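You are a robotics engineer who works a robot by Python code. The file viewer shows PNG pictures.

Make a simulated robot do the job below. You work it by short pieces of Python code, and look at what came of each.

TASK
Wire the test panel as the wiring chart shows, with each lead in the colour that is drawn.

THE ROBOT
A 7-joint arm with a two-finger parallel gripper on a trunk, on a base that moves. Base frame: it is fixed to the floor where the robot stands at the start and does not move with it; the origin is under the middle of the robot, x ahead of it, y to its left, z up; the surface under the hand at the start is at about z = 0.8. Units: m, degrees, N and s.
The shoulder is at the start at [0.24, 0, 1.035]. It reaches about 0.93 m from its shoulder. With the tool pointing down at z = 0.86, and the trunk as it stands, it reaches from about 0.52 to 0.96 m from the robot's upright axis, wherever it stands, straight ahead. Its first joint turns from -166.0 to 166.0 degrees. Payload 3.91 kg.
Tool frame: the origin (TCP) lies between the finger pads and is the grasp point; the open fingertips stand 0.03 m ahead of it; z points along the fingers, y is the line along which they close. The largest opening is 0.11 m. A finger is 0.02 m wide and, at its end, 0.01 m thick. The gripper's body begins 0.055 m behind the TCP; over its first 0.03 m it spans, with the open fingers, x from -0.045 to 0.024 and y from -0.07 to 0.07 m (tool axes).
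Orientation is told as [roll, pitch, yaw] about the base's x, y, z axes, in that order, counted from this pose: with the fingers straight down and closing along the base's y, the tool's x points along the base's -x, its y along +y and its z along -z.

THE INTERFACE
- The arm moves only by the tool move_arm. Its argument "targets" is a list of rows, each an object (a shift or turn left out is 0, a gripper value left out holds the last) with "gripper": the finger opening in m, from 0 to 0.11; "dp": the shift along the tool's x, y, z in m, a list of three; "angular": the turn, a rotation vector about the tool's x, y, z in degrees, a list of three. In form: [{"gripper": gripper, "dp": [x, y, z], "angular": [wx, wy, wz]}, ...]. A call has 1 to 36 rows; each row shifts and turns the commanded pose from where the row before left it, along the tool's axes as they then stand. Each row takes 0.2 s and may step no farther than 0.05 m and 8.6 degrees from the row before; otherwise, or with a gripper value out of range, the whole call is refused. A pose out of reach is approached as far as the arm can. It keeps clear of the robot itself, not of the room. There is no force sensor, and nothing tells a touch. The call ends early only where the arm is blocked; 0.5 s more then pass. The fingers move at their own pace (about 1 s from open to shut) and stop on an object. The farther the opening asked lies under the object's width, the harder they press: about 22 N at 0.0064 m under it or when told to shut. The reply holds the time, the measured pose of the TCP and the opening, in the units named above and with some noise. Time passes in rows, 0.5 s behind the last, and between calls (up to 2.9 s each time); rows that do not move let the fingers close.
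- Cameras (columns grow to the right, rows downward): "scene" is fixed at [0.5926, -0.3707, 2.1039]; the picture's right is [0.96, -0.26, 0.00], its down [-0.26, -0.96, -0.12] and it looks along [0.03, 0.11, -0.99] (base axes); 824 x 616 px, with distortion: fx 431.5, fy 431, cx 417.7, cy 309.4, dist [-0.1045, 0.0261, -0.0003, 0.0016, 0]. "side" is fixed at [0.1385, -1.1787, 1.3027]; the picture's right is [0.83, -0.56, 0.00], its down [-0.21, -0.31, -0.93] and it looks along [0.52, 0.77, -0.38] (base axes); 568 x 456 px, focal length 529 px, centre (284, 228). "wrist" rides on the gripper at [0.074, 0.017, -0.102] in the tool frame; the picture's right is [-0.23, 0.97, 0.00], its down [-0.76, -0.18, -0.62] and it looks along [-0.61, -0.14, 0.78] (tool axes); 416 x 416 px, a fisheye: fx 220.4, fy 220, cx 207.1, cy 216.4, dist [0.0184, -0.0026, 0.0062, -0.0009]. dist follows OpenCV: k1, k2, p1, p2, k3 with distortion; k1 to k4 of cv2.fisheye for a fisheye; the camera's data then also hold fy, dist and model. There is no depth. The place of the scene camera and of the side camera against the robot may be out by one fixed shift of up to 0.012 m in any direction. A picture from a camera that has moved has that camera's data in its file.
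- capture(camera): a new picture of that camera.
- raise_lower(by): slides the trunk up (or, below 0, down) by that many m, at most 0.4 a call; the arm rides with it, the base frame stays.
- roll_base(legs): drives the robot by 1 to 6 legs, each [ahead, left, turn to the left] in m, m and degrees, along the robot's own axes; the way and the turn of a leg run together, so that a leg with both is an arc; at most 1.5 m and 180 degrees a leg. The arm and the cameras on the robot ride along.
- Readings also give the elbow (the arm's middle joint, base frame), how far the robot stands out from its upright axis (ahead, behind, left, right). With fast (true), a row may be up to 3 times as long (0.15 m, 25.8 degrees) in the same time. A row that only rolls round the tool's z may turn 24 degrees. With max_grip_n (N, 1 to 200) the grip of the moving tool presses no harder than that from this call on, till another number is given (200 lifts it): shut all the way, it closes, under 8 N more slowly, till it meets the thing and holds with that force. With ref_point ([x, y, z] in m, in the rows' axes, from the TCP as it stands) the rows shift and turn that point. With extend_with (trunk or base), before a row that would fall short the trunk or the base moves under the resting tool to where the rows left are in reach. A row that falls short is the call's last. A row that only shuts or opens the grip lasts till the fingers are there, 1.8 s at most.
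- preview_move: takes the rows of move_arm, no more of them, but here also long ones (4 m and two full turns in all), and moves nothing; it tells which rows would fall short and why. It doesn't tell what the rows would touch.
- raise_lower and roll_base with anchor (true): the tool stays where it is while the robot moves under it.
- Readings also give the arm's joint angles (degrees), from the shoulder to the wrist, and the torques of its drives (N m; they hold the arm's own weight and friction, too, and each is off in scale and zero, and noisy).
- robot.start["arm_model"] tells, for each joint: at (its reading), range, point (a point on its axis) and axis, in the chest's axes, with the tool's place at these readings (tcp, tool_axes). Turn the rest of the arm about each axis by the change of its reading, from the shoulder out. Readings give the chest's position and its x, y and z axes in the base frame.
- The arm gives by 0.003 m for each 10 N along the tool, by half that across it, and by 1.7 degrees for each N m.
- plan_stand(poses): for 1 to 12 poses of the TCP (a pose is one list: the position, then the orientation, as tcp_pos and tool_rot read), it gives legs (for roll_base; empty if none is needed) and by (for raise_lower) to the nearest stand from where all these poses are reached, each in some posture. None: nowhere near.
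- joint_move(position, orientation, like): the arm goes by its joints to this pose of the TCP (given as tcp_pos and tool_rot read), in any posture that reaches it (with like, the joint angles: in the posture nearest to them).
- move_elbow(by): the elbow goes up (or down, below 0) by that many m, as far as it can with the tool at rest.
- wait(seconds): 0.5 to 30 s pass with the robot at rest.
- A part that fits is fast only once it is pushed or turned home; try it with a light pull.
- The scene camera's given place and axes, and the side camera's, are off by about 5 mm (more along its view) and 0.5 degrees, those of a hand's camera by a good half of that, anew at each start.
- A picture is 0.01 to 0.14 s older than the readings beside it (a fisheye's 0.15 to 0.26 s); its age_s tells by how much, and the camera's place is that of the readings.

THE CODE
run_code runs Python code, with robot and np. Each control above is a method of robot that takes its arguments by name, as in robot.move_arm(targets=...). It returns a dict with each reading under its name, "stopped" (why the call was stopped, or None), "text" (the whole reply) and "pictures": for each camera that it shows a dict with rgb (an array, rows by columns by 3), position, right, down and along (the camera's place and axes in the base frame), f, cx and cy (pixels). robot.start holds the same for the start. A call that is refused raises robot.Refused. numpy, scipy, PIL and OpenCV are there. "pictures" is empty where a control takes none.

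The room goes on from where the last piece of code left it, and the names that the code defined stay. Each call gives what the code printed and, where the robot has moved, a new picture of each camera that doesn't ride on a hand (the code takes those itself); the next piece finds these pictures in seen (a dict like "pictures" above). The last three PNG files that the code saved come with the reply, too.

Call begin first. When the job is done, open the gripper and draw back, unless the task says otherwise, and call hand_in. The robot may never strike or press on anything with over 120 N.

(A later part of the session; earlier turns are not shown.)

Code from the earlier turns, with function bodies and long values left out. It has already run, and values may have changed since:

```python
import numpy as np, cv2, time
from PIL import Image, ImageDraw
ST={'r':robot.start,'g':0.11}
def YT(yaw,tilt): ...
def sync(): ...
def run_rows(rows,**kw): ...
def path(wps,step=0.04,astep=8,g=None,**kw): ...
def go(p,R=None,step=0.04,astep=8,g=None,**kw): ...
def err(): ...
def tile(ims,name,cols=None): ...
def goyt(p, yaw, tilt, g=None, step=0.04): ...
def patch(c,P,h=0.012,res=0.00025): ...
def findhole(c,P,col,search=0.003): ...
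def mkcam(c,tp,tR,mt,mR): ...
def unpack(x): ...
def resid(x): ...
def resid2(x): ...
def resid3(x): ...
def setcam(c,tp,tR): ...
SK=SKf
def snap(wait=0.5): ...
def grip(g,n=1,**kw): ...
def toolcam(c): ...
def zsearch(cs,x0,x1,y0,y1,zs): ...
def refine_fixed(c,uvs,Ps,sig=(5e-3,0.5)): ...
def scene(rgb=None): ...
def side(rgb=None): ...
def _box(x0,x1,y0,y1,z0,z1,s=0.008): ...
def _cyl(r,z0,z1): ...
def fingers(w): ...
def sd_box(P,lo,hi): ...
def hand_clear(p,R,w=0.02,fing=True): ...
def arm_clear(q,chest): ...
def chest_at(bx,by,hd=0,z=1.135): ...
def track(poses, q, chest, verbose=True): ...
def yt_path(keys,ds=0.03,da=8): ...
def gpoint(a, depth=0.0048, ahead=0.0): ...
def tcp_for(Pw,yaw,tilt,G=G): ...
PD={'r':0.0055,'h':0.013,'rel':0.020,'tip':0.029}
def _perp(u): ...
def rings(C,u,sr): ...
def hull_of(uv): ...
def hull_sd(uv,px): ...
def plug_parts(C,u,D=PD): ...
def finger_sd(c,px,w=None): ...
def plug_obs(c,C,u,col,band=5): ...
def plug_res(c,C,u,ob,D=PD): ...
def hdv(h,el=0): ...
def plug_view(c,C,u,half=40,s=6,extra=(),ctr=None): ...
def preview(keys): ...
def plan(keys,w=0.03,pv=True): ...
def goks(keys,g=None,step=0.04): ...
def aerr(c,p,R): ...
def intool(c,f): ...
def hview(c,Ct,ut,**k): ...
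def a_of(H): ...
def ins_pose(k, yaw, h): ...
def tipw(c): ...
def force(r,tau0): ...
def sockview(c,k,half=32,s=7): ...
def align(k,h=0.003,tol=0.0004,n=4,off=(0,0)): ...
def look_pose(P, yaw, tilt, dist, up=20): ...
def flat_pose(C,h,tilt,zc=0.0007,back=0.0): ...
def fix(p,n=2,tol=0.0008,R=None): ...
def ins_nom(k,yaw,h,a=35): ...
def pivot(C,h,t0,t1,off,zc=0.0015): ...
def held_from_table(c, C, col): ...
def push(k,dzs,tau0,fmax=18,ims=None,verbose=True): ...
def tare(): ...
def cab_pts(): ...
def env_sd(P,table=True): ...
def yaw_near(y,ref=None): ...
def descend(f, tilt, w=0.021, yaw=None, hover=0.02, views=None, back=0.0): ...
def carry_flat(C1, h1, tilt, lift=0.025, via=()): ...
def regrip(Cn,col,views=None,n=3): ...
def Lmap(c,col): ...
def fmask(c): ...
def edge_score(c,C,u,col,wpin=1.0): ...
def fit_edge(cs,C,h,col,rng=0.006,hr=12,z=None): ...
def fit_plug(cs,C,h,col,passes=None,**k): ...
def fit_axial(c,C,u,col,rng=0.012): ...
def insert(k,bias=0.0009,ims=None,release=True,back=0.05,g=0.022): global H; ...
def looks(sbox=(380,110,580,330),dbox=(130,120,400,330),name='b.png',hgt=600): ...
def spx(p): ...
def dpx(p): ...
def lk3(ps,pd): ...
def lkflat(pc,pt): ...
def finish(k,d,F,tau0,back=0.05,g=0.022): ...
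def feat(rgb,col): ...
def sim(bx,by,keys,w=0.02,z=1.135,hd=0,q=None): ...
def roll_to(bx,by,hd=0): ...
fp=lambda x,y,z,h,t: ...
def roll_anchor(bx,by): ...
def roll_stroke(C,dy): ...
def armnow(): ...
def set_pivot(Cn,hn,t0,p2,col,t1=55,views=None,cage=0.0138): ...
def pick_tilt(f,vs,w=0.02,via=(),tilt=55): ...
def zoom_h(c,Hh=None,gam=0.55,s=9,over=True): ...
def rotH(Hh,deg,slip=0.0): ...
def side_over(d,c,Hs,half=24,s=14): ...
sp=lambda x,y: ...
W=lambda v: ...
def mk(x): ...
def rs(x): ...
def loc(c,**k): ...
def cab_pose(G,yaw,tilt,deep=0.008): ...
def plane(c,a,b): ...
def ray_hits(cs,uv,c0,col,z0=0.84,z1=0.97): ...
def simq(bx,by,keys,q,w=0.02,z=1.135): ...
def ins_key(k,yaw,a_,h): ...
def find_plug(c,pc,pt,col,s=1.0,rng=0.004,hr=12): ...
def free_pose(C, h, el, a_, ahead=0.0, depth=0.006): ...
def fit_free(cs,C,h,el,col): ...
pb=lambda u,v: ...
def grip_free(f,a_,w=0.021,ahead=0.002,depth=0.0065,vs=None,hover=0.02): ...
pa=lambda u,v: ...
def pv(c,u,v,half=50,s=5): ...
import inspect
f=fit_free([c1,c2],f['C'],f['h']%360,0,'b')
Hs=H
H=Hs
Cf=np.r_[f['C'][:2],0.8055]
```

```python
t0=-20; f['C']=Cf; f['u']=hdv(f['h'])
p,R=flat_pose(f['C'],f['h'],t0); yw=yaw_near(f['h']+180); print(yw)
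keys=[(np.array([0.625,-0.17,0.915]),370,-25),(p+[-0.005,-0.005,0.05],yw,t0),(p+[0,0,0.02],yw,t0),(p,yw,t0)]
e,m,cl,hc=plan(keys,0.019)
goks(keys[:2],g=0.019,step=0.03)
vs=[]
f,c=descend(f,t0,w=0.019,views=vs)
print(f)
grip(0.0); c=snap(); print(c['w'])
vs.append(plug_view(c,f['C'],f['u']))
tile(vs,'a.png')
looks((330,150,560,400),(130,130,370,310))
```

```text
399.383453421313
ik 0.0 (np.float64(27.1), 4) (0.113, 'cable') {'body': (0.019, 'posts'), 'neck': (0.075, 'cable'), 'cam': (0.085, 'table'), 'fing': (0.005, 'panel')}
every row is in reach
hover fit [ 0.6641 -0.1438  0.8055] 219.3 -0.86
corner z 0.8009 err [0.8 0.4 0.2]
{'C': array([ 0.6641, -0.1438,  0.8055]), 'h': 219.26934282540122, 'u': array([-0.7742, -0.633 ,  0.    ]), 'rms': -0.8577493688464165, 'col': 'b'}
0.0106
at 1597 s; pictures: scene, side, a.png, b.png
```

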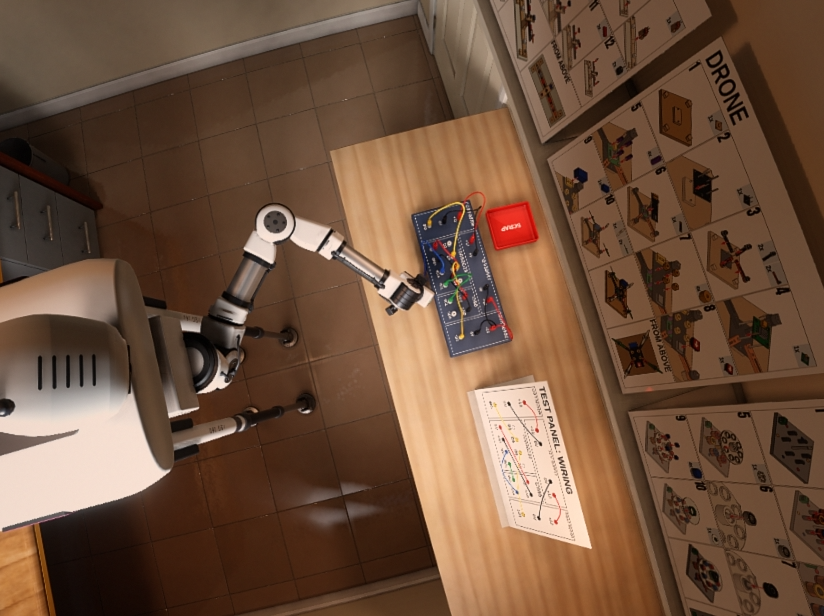

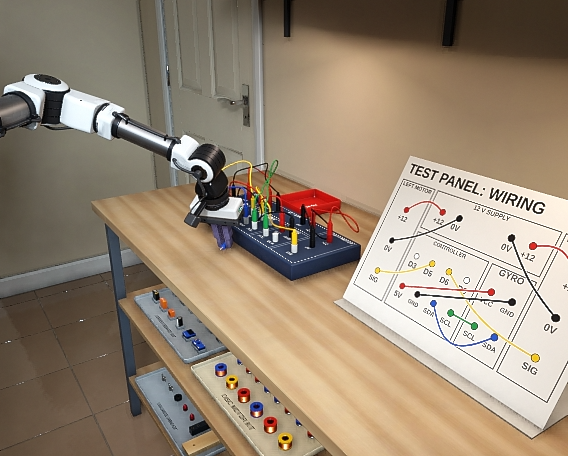

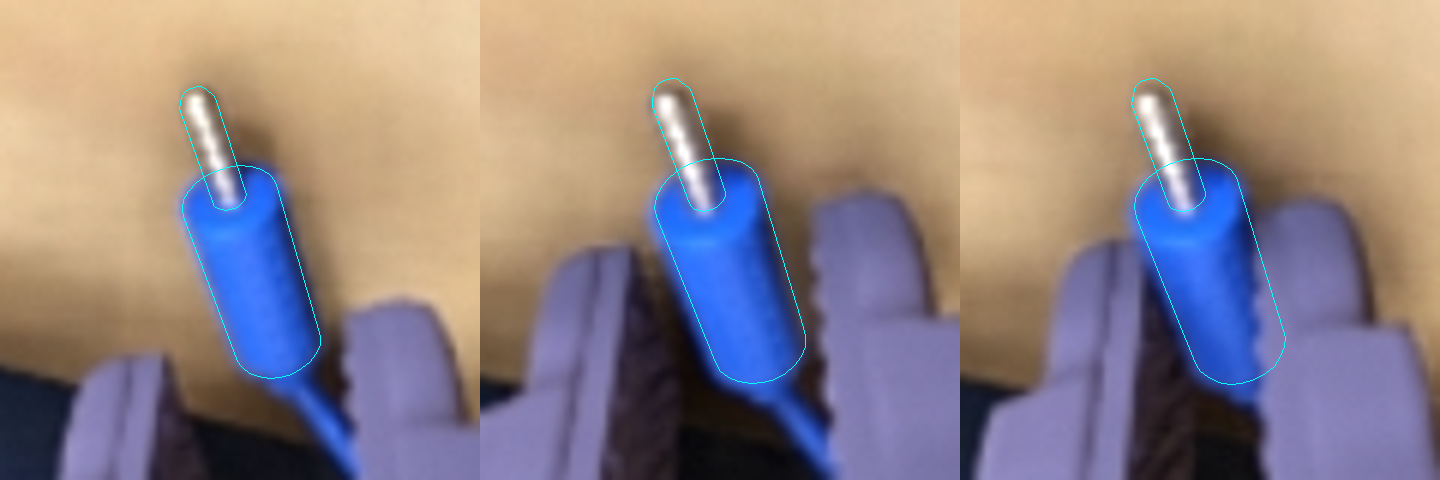

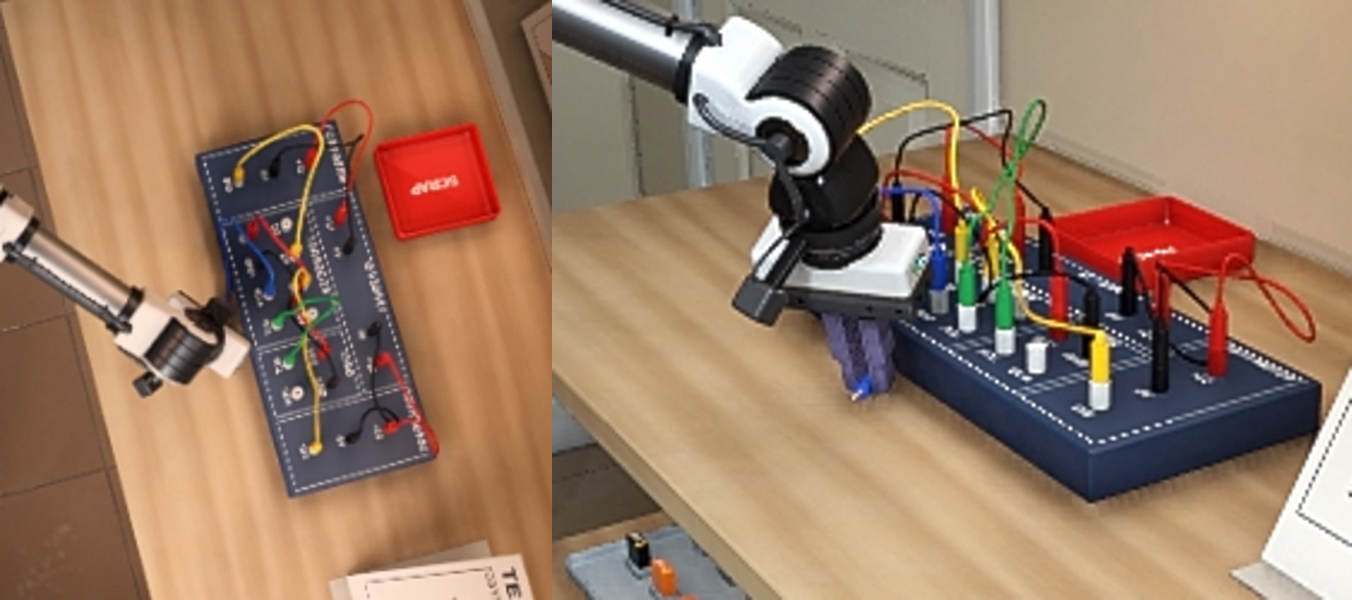

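```python
Ct=c['R'].T@(f['C']-c['P']); print(Ct)
def pose_for(C,h,t): return (np.array(C,float)-YT(h+180,t)@Ct,h+180,t)
keys=[pose_for([0.655,-0.15,0.82],219,-20),pose_for([0.60,-0.17,0.83],210,-20),pose_for([0.555,-0.17,0.83],200,-20)]
e,m,cl,hc=plan(keys,0.011)
goks(keys,step=0.012); c=snap(); print(c['w'])
looks((330,150,560,400),(110,130,350,310))
```

```text
[0.0043 0.0002 0.0271]
ik 0.0 (np.float64(18.1), 4) (0.129, 'cable') {'body': (0.032, 'cable'), 'neck': (0.09, 'cable'), 'cam': (0.1, 'table'), 'fing': (0.016, 'panel')}
every row is in reach
0.0106
at 1601 s; pictures: scene, side, b.png
```

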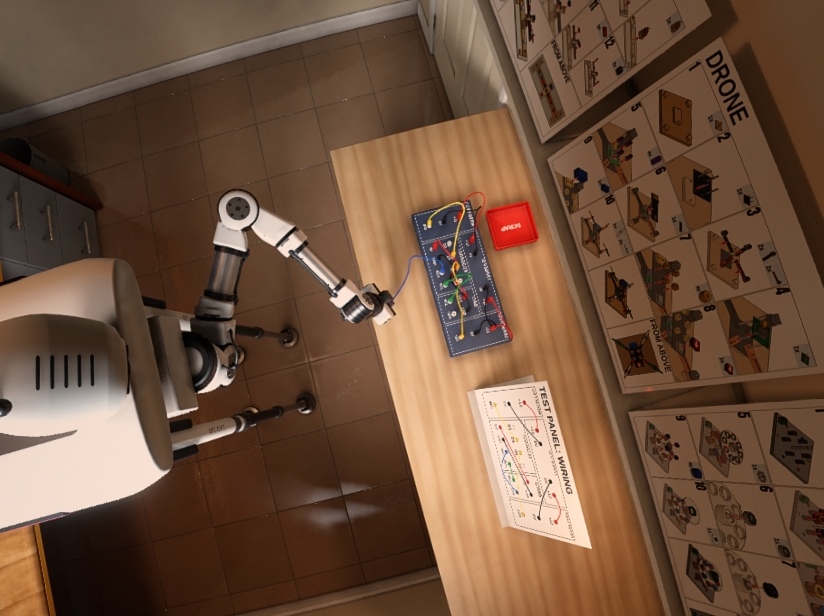

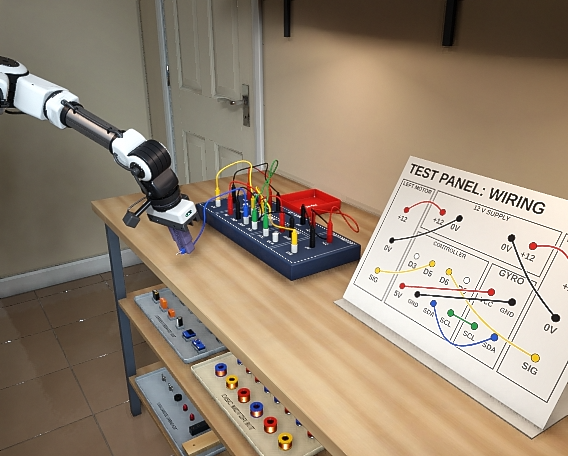

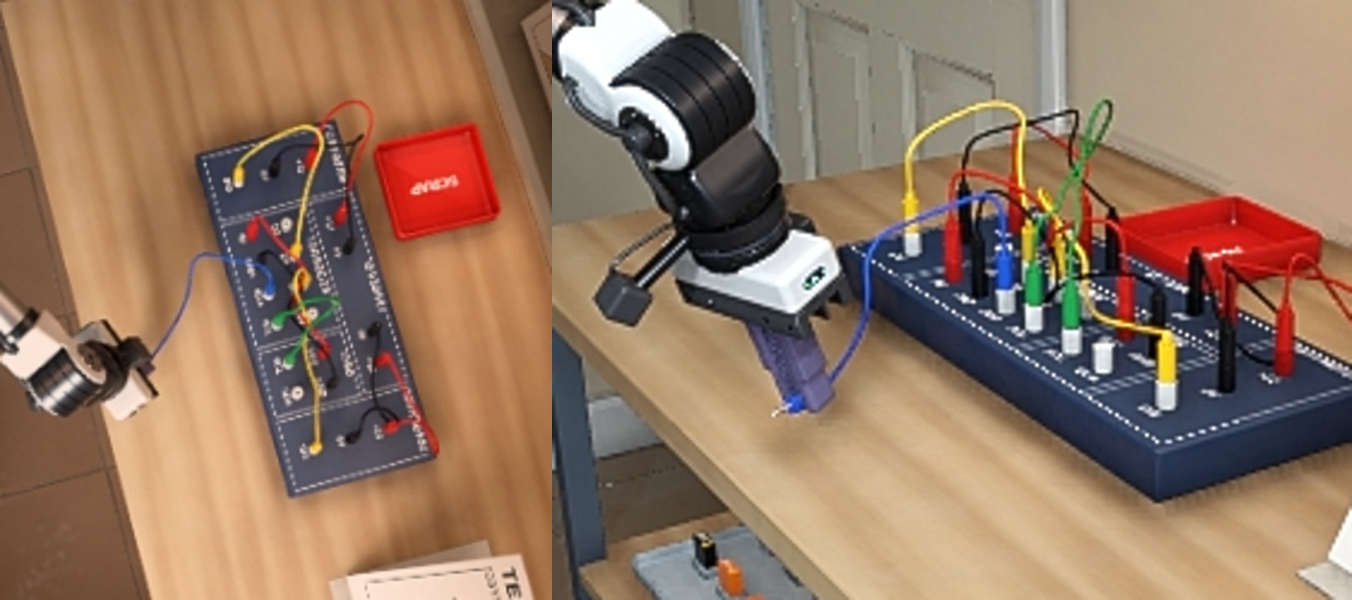

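```python
keys=[pose_for([0.515,-0.165,0.84],195,-15)]
e,m,cl,hc=plan(keys,0.011)
goks(keys,step=0.008); robot.wait(seconds=4); c=snap(); print(c['w'])
looks((330,150,560,400),(110,130,350,310),name='a.png')
keys=[pose_for([0.60,-0.115,0.825],195,-20),pose_for([0.60,-0.115,0.8058],195,-20)]
e,m,cl,hc=plan(keys,0.011)
goks(keys[:1],step=0.012); goks(keys[1:],step=0.005); c=snap(); print(c['w'],c['P']+c['R']@Ct)
looks((330,150,560,400),(110,130,350,310))
```

```text
ik 0.0 (np.float64(14.2), 4) (0.198, 'table') {'body': (0.107, 'table'), 'neck': (0.156, 'table'), 'cam': (0.135, 'table'), 'fing': (0.138, 'panel')}
every row is in reach
0.0106
ik 0.0 (np.float64(17.7), 4) (0.165, 'table') {'body': (0.076, 'table'), 'neck': (0.121, 'table'), 'cam': (0.085, 'table'), 'fing': (0.074, 'panel')}
every row is in reach
0.0106 [ 0.6004 -0.113   0.8063]
at 1611 s; pictures: scene, side, a.png, b.png
```

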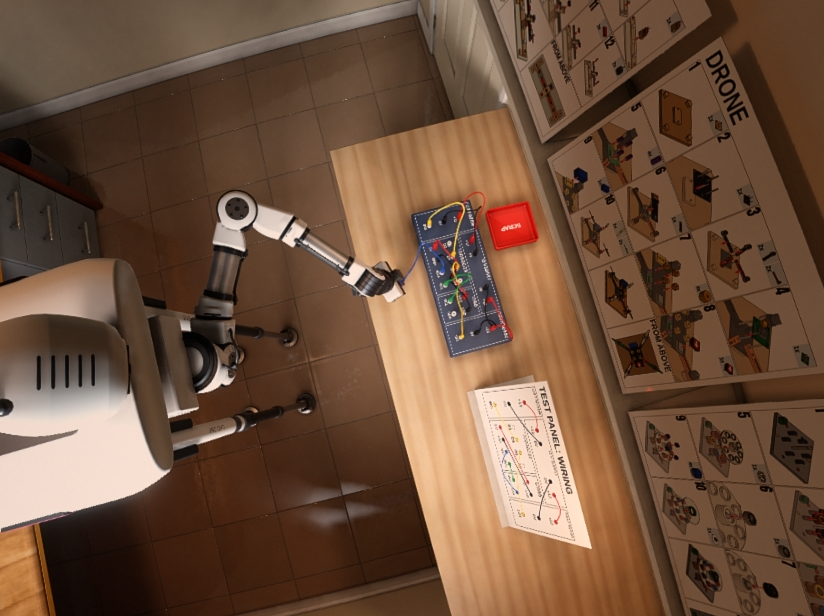

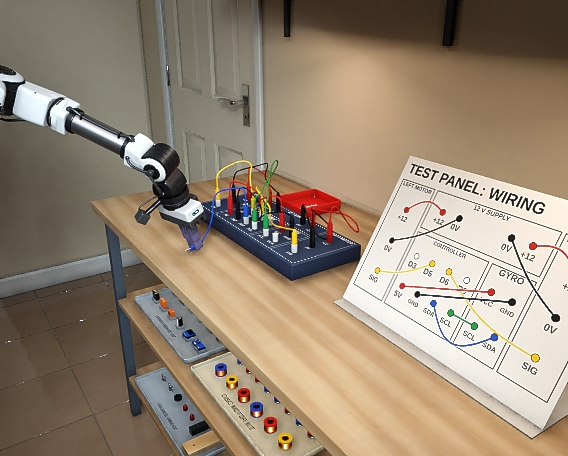

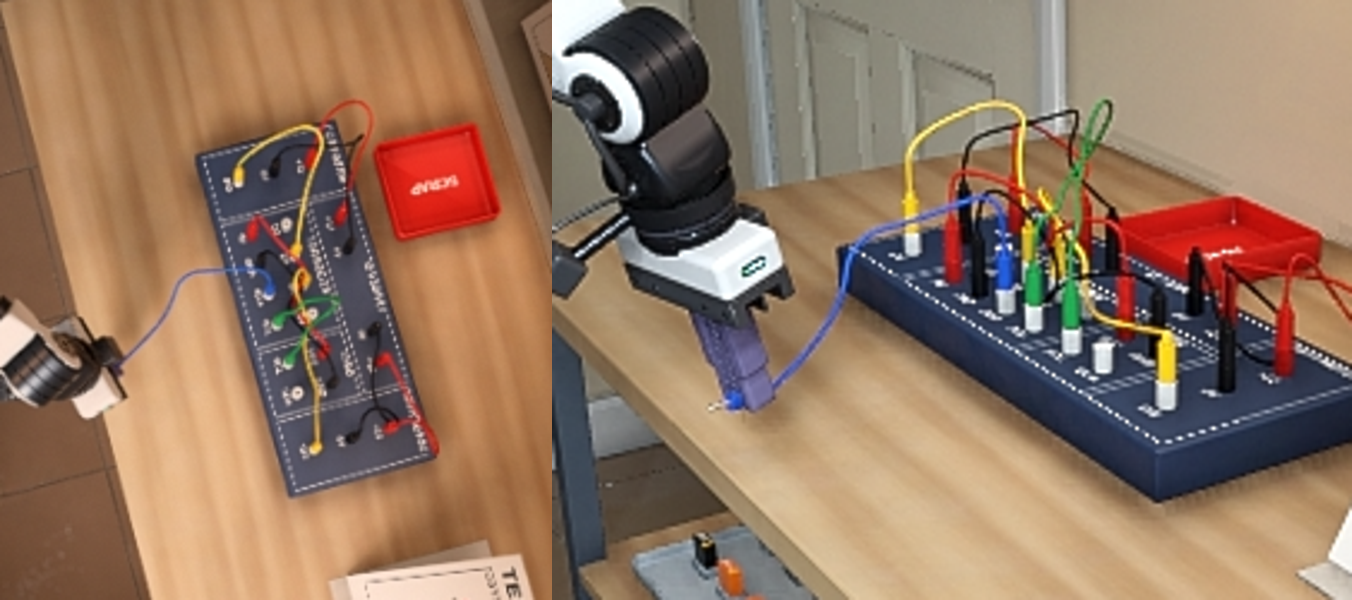

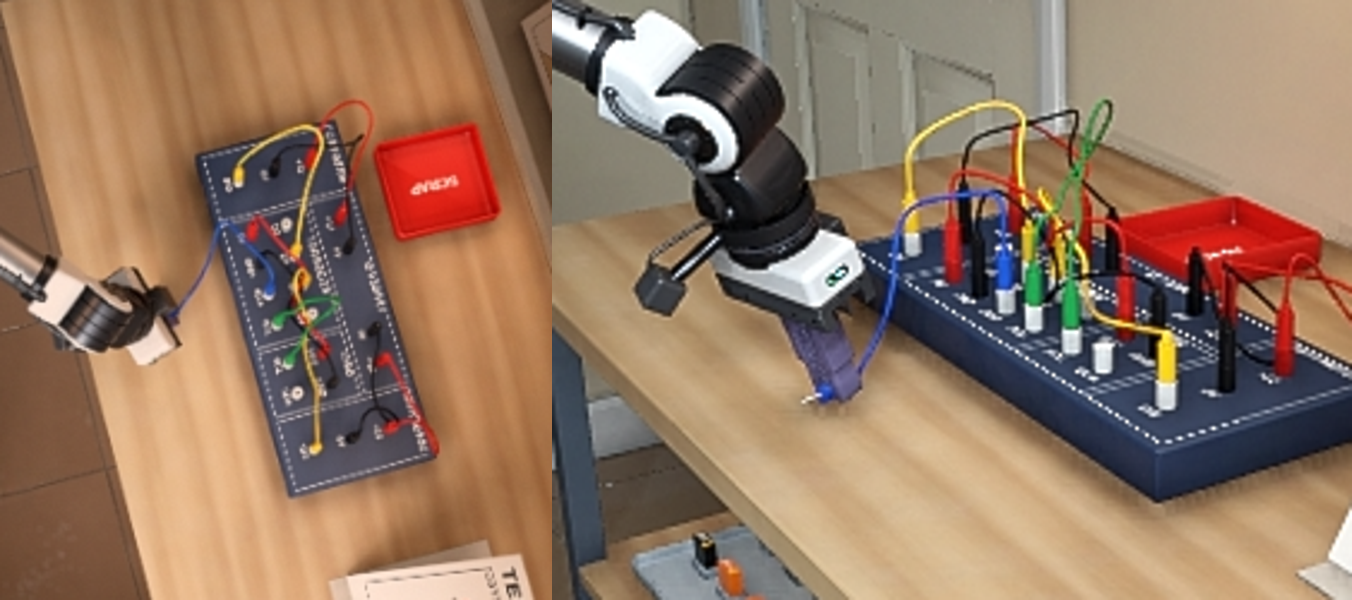

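```python
Cn=c['P']+c['R']@Ct; un=hdv(195)
vs=[plug_view(c,Cn,un,half=60,s=4)]
for g in (0.014,0.020):
    grip(g); robot.wait(seconds=1.0); c=snap(); print(c['w']); vs.append(plug_view(c,Cn,un,half=60,s=4))
tile(vs,'a.png')
looks((330,150,560,400),(110,130,350,310))
```

```text
0.0136
0.0207
at 1615 s; pictures: scene, side, a.png, b.png
```

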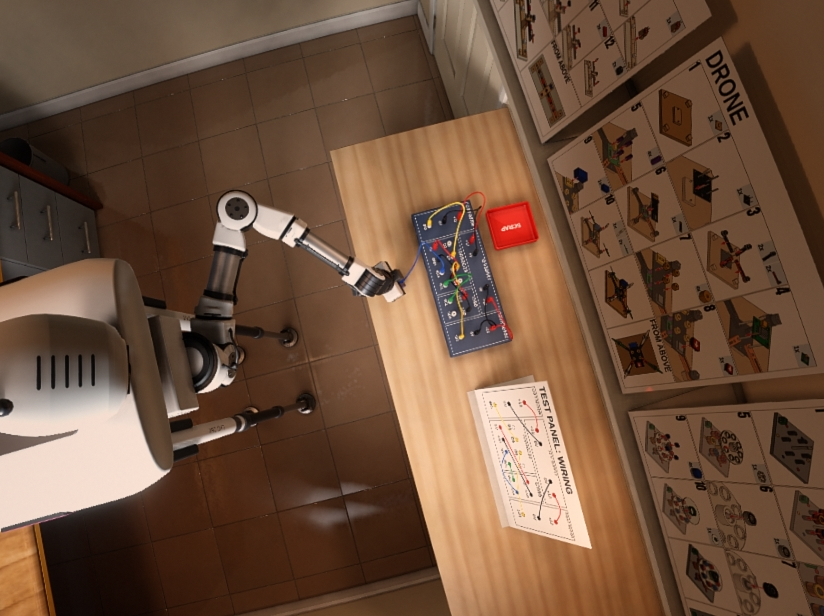

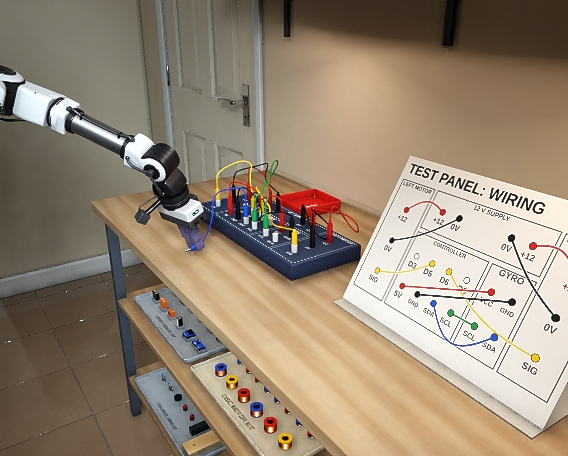

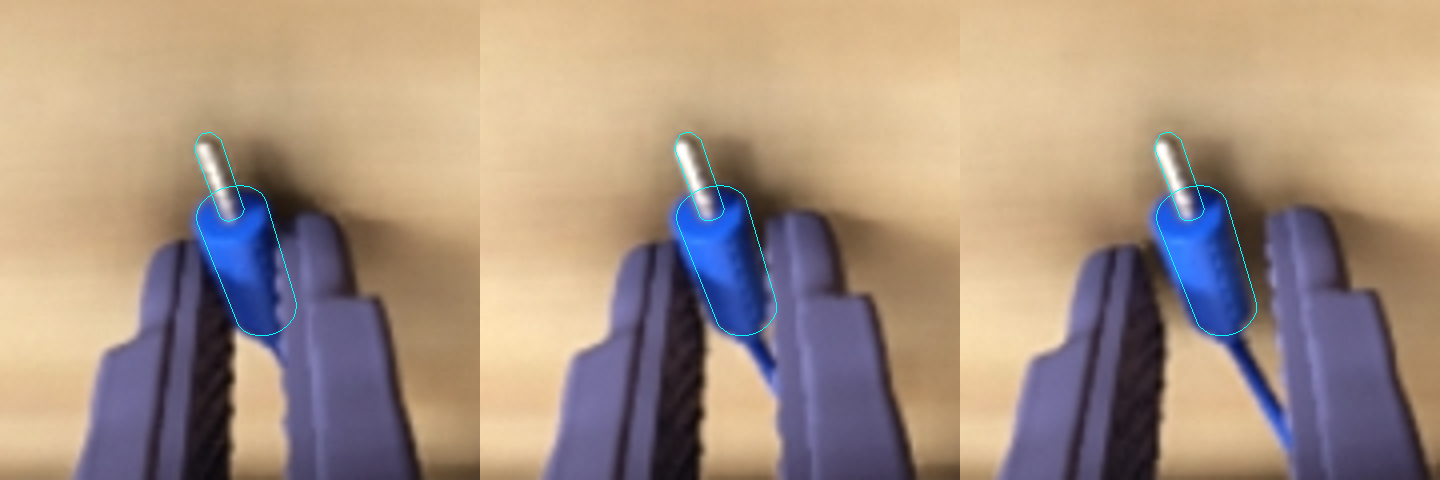

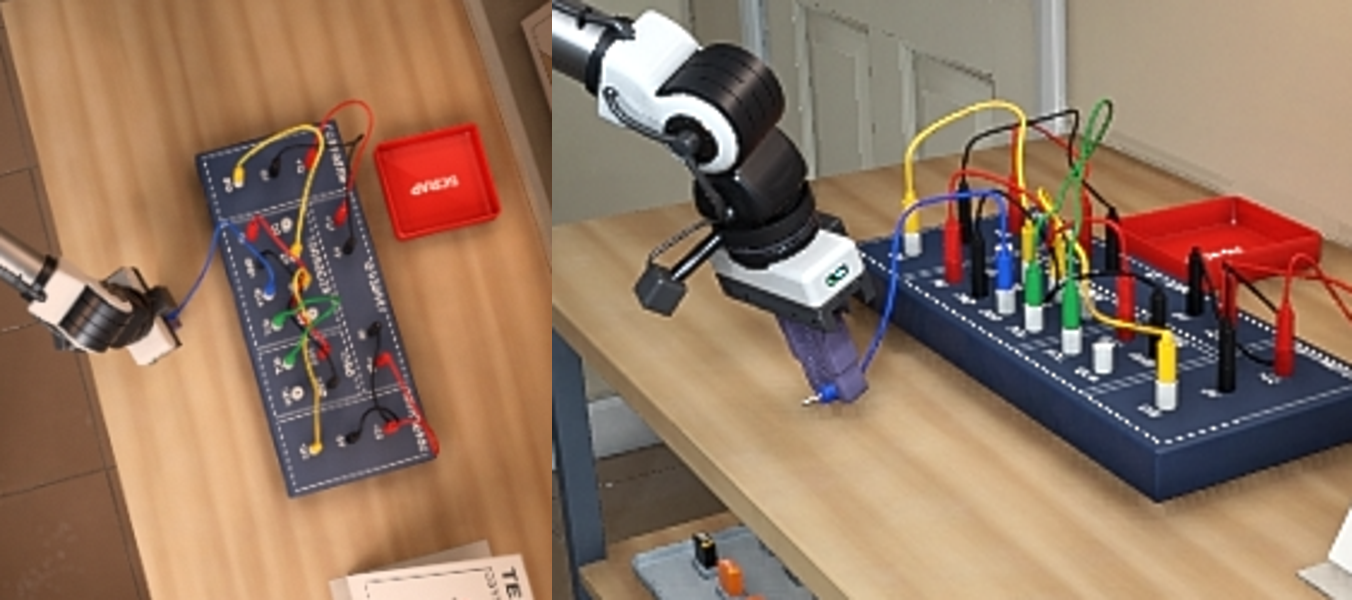

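```python
f=fit_plug([c],np.r_[Cn[:2],0.8055],195,'b'); print(f)
vs=[]
for t in (0,18,31):
    p,R,t_=free_pose(f['C'],f['h'],0,90-t,0.004,0.0052)
    low=min((p+R@[x,0,0.03])[2] for x in(-.01,.01)); p=p+[0,0,0.806-low]
    yw=yaw_near(f['h']+180)
    keys=[(p,yw,t)]
    if t==0: keys=[(ST['cp']+[0,0,0.006],)+tuple(ST['yt'])]+keys
    e,m,cl,hc=plan(keys,0.024,pv=False); assert e<0.002 and min(v[0] for v in hc.values())>0.004
    goks(keys,g=0.024,step=0.008); c=snap()
    f2=fit_plug([c],f['C'],f['h'],'b'); print(t,f2['C'],f2['h'],f2['rms']); vs.append(plug_view(c,f['C'],f['u'],half=60,s=4))
    if np.linalg.norm(f2['C']-f['C'])>0.003 or f2['rms']>-0.55: break
tile(vs,'a.png')
looks((330,150,560,400),(110,130,350,310))
```

```text
{'C': array([ 0.6016, -0.1139,  0.8055]), 'h': 194.81468752082873, 'u': array([-0.9668, -0.2557,  0.    ]), 'rms': -0.8544824576377869, 'col': 'b'}
ik 0.0 (np.float64(29.3), 4) (0.132, 'cable') {'body': (0.062, 'panel'), 'neck': (0.104, 'posts'), 'cam': (0.091, 'table'), 'fing': (0.072, 'panel')}
0 [ 0.601  -0.1136  0.8055] 195.0540083519267 -0.8697122575342655
ik 0.0 (np.float64(22.7), 6) (0.078, 'cable') {'body': (0.038, 'panel'), 'neck': (0.061, 'cable'), 'cam': (0.132, 'table'), 'fing': (0.066, 'panel')}
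18 [ 0.6006 -0.114   0.8055] 195.76132504242472 -0.8534109479188919
ik 0.0 (np.float64(14.1), 6) (0.04, 'cable') {'body': (0.016, 'posts'), 'neck': (0.027, 'cable'), 'cam': (0.133, 'posts'), 'fing': (0.052, 'panel')}
31 [ 0.6012 -0.1141  0.8055] 196.11327856439834 -0.7967875629663468
at 1620 s; pictures: scene, side, a.png, b.png
```

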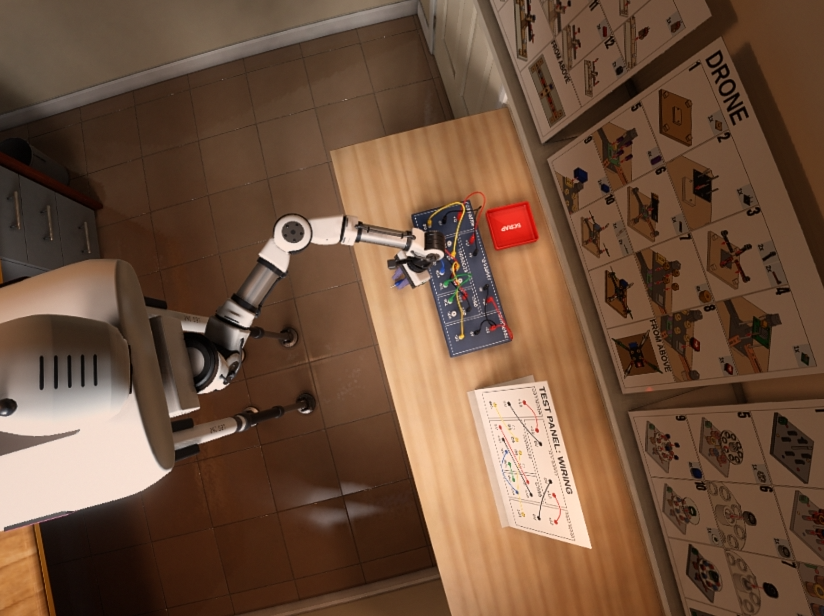

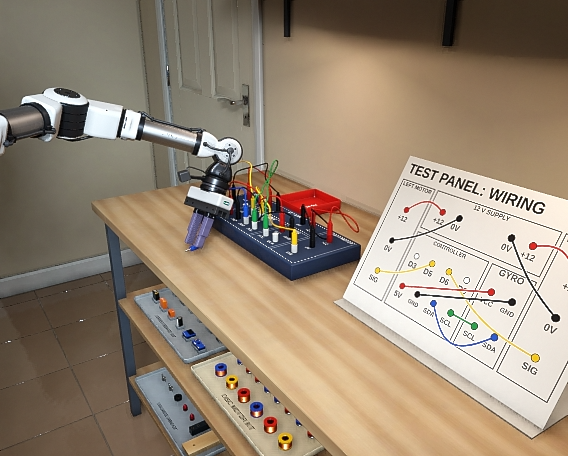

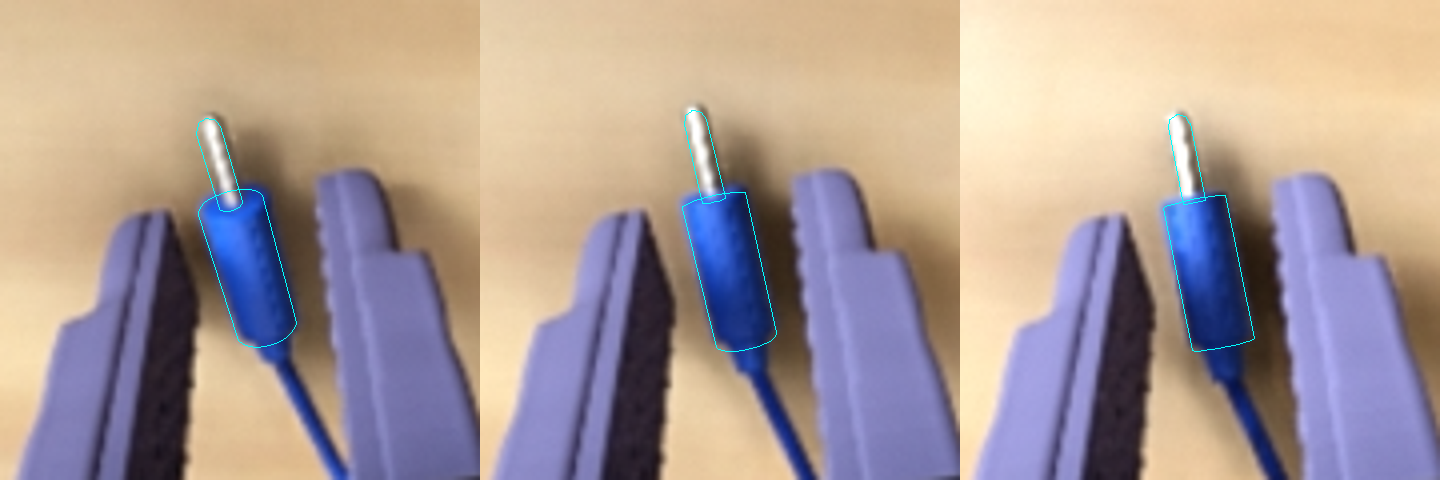

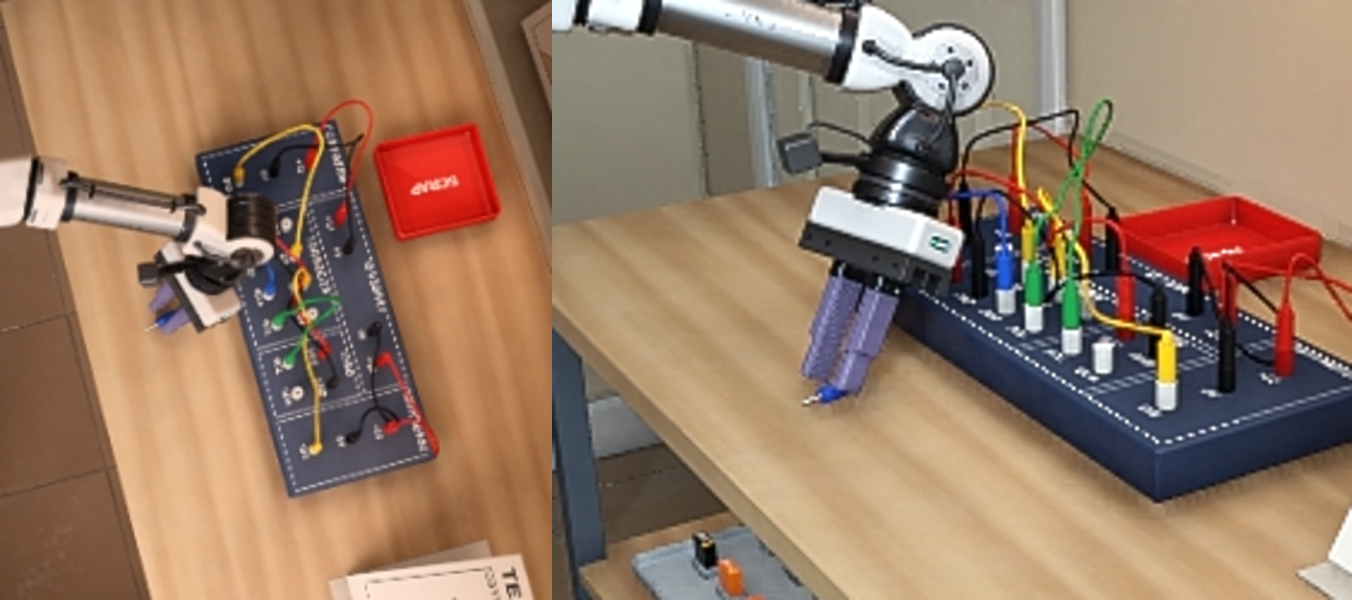

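```python
f=dict(f2); f['el']=0; f['col']='b'; f['h']=195.5; f['u']=hdv(195.5)
vs=[]
H,c=grip_free(f,58,w=0.021,ahead=0.004,depth=0.0052,vs=vs,hover=0.006)
H=held_from_table(c,f['C'],'b'); print(H['C'],a_of(H))
vs.append(plug_view(c,c['P']+c['R']@H['C'],c['R']@H['u']))
tile(vs,'a.png')
```

```text
ik 0.0 (np.float64(13.8), 6) (0.032, 'cable') {'body': (0.012, 'posts'), 'neck': (0.022, 'cable'), 'cam': (0.128, 'posts'), 'fing': (0.048, 'panel')}
every row is in reach
corner z 0.8002 err [ 1.4 -0.  -0.1]
w 0.0109
axial 0.2 q 0.44 Ct [-0.0025 -0.      0.028 ] depth 5.7 ahead 5.3
[-0.0025 -0.      0.028 ] 58.009066518806875
at 1626 s; pictures: scene, side, a.png
```

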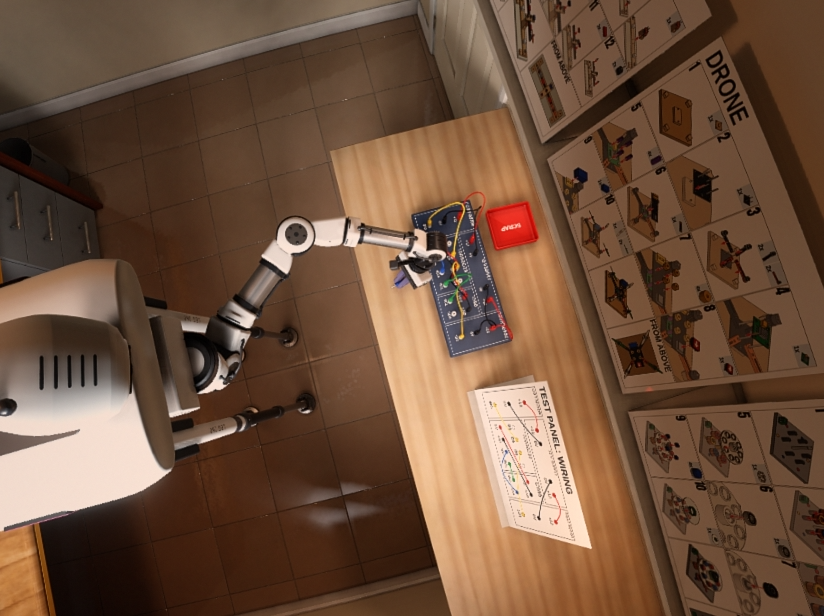

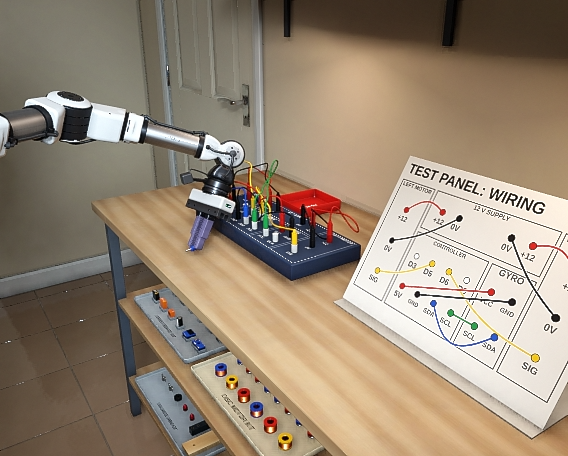

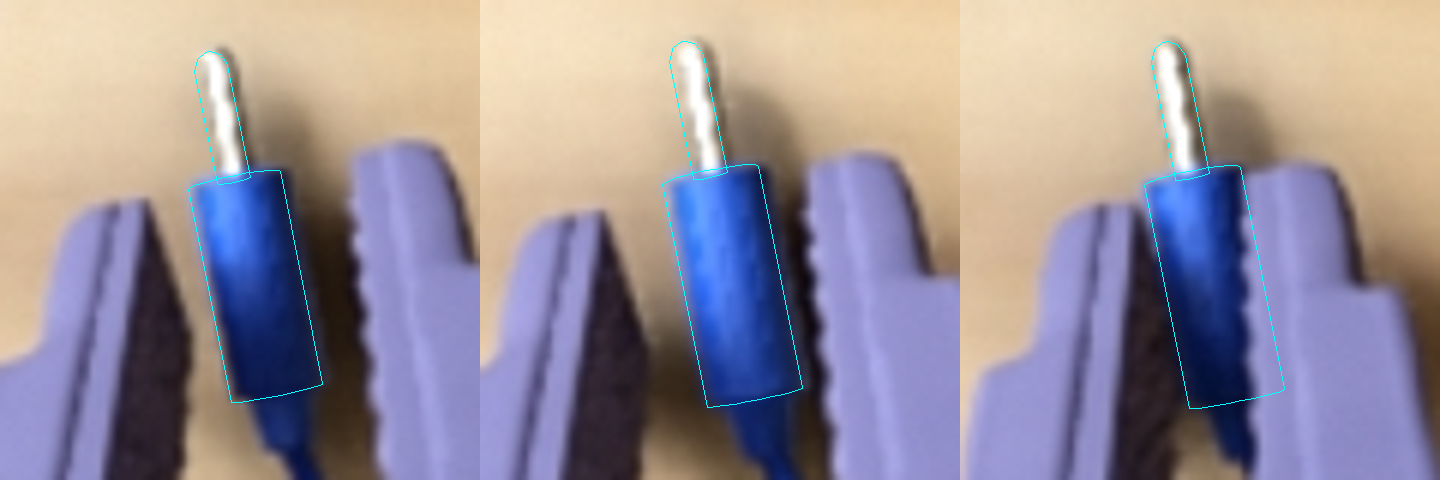

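```python
a=a_of(H); p1,R1=ins_pose('GSDA',360,0.018); print(p1)
yw=ST['yt'][0]; t=ST['yt'][1]
keys=[(ST['cp']+[-0.005,-0.002,0.02],yw,t),(np.array([0.60,-0.135,0.89]),yw,10),(np.array([0.61,-0.19,0.935]),368,-25),(np.array([0.65,-0.245,0.94]),360,-a)]
e,m,cl,hc=plan(keys+[(p1+[0,0,0.012],360,-a),(p1,360,-a)],0.011)
assert e<0.002
goks(keys[:1],step=0.008); goks(keys[1:],step=0.02); c=snap(); print(c['w'])
tile([plug_view(c,c['P']+c['R']@H['C'],c['R']@H['u']),Image.fromarray(c['rgb']).resize((480,480))],'a.png')
looks((330,150,560,400),(130,130,370,310))
```

```text
[ 0.7089 -0.2562  0.9172]
ik 0.0 (np.float64(13.9), 6) (0.05, 'cable') {'body': (0.023, 'posts'), 'neck': (0.035, 'cable'), 'cam': (0.087, 'table'), 'fing': (0.018, 'posts')}
every row is in reach
0.0109
at 1632 s; pictures: scene, side, a.png, b.png
```

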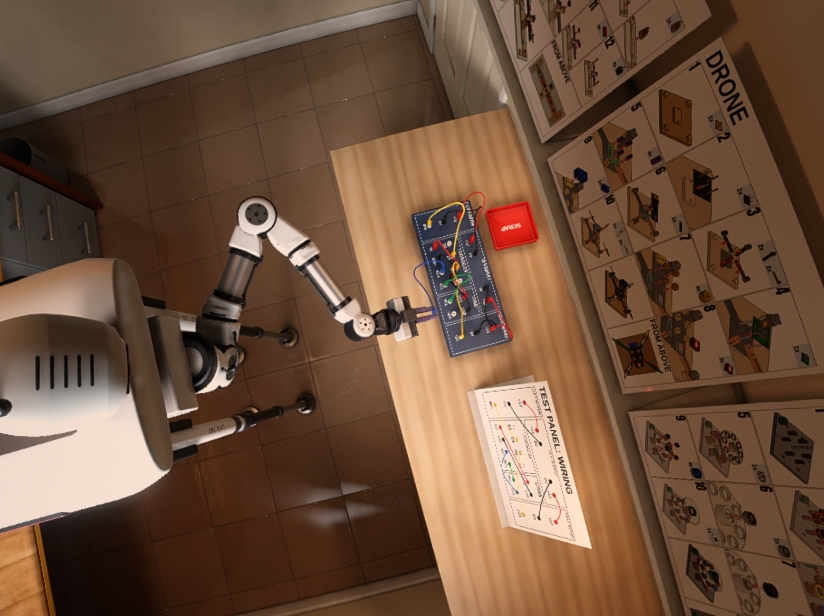

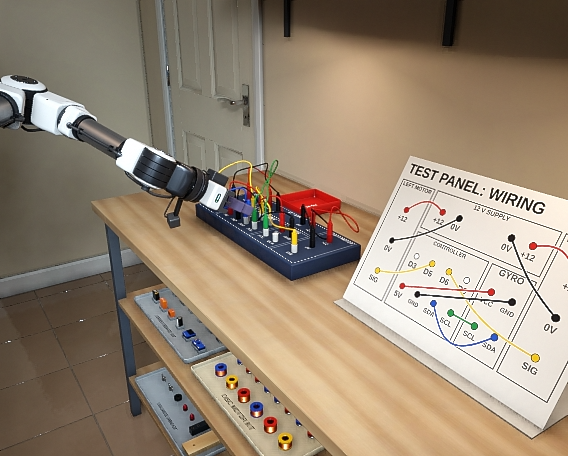

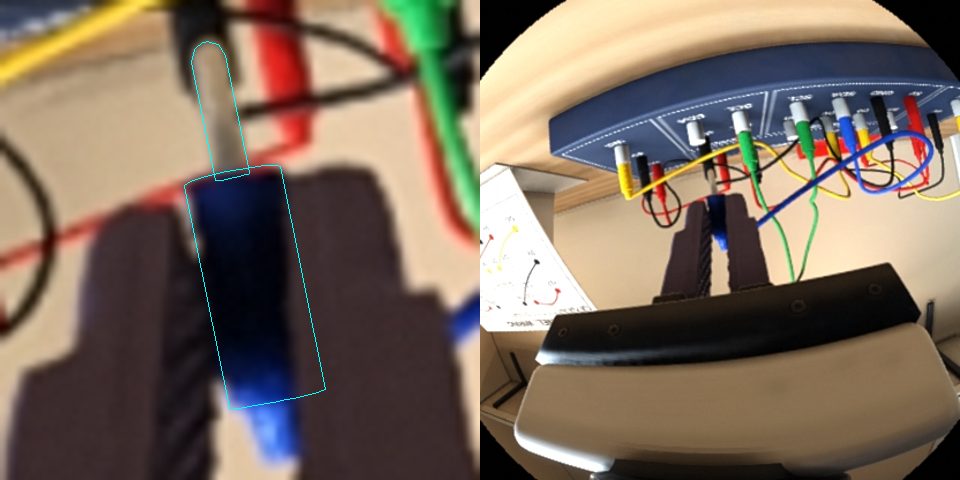

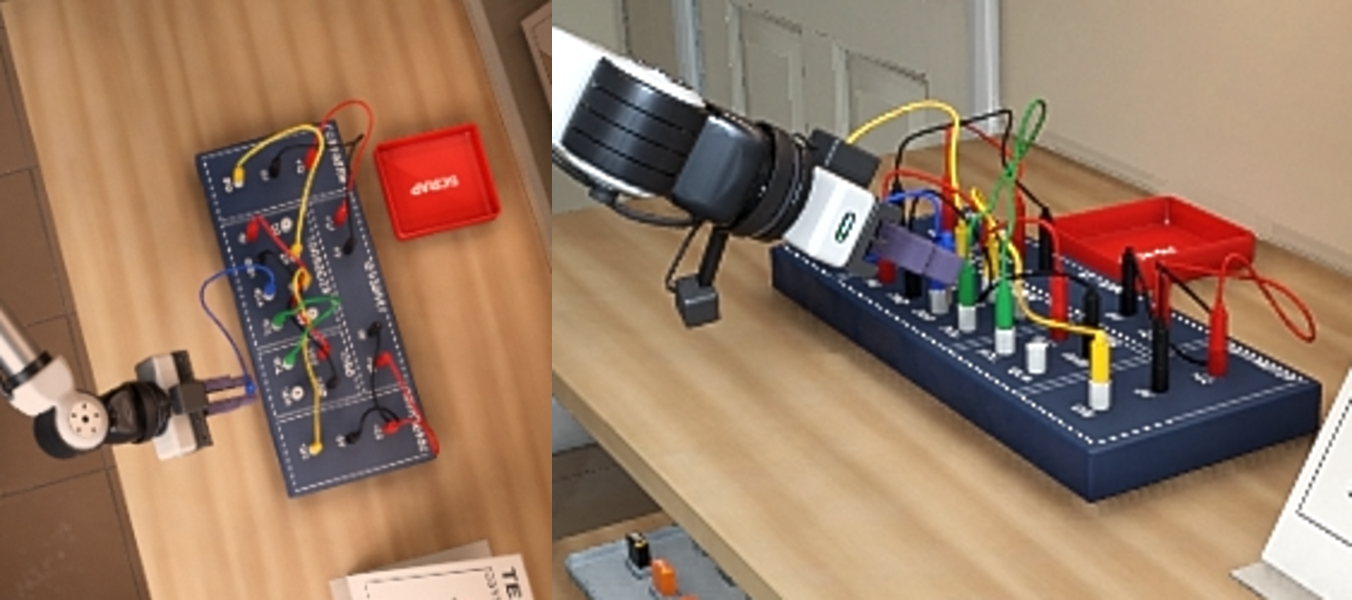

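```python
goks([(p1+[0,0,0.012],360,-a),(p1,360,-a)],step=0.012); c=snap(); print(c['w'],c['P'],c['P']+c['R']@(H['C']+H['u']*PD['tip']),SK['GSDA'])
tile([sockview(c,'GSDA'),Image.fromarray(c['rgb']).resize((480,480))],'a.png')
looks((400,250,500,370),(220,180,320,270))
```

```text
0.0109 [ 0.7068 -0.2545  0.9158] [ 0.732  -0.2544  0.8742] [ 0.734  -0.2562  0.8568]
at 1635 s; pictures: scene, side, a.png, b.png
```

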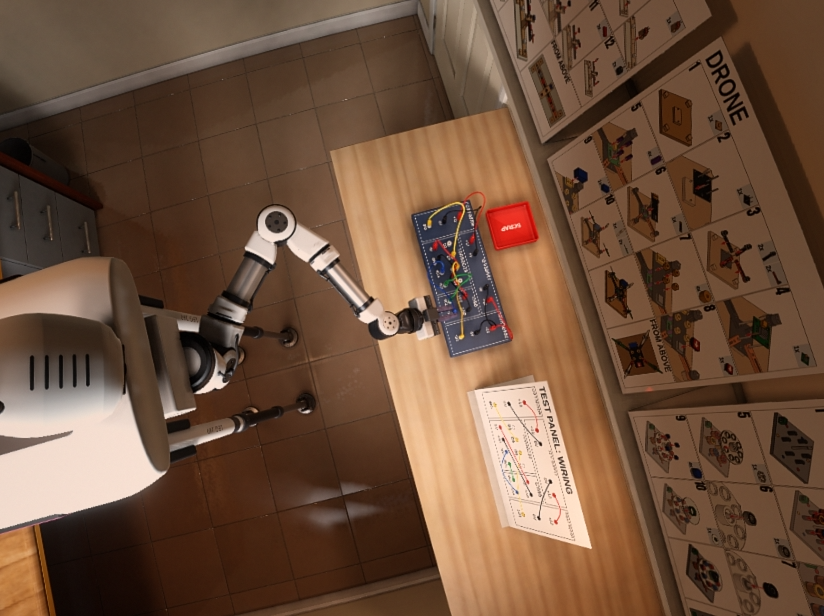

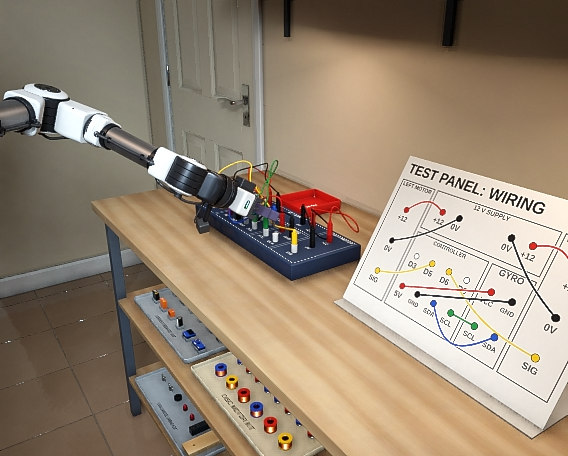

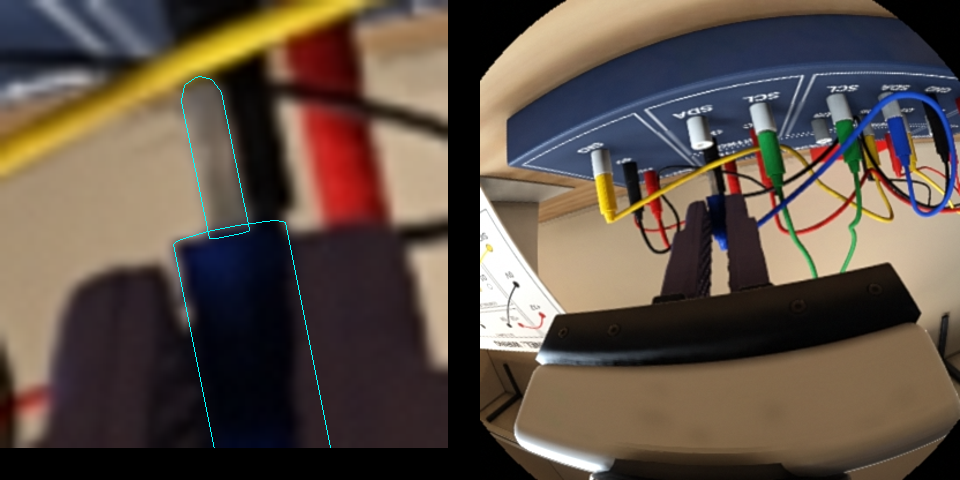

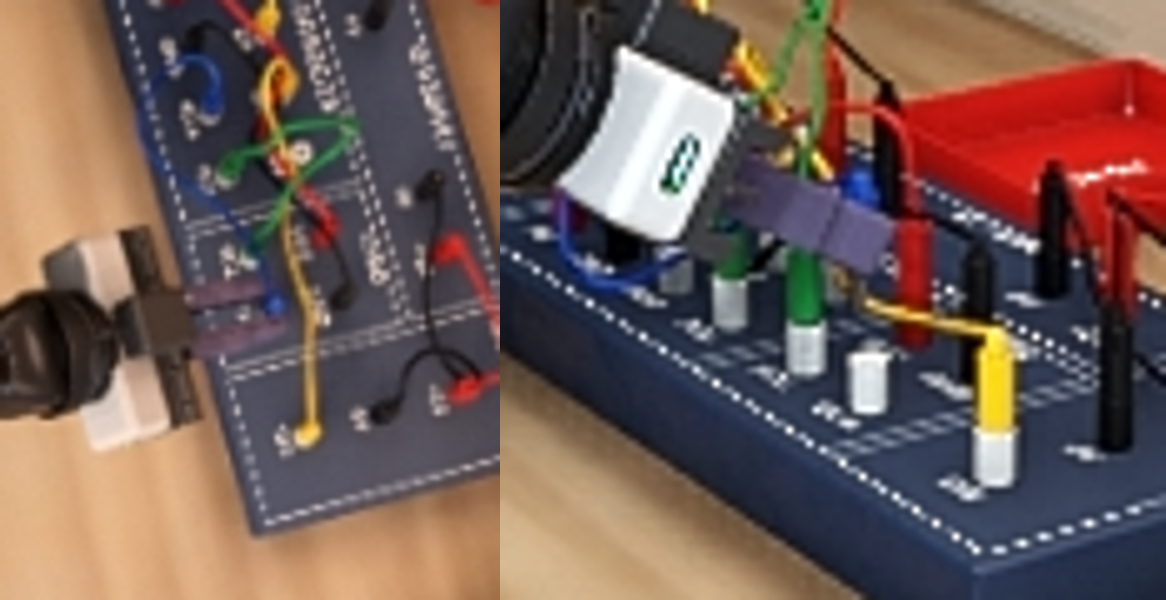

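```python
ims=[]
ok=insert('GSDA',bias=0.0005,ims=ims,g=0.019); print(ok)
tile(ims[:3],'a.png'); 
if len(ims)>3: tile(ims[3:6],'a1.png')
looks((330,150,560,400),(130,130,370,310))
```

```text
tip err [-2.53  1.12 -2.26] axis [ 0.003 -0.    -1.   ]
tip err [0.48 0.6  0.1 ] axis [ 0.002  0.001 -1.   ]
tip err [-0.33 -1.    0.97] axis [ 0.002  0.001 -1.   ]
  tip [ 0.7  0.5 -2.1] F [ 0.8 -0.5 -0.3]
  tip [ 0.2 -0.1 -3.8] F [ 3.4 -1.3  2.6]
  tip [ 0.1  0.7 -9.9] F [-1.  -1.7  6.4]
  tip [ -0.3   0.6 -11.4] F [-1.8 -1.5 10. ]
  tip [ -0.2  -0.3 -15.3] F [-0.7 -1.6  8.2]
  tip [  1.    0.6 -15.9] F [ 1.3 -0.9 10.4]
  tip [  0.8   1.1 -15.8] F [ 1.4 -0.7 13.7]
  tip [  0.9   0.3 -15.7] F [ 1.4 -0.5 16.9]
pull test: moved 0.8 mm at -3.2 N OK
True
at 1658 s; pictures: scene, side, a.png, b.png
```

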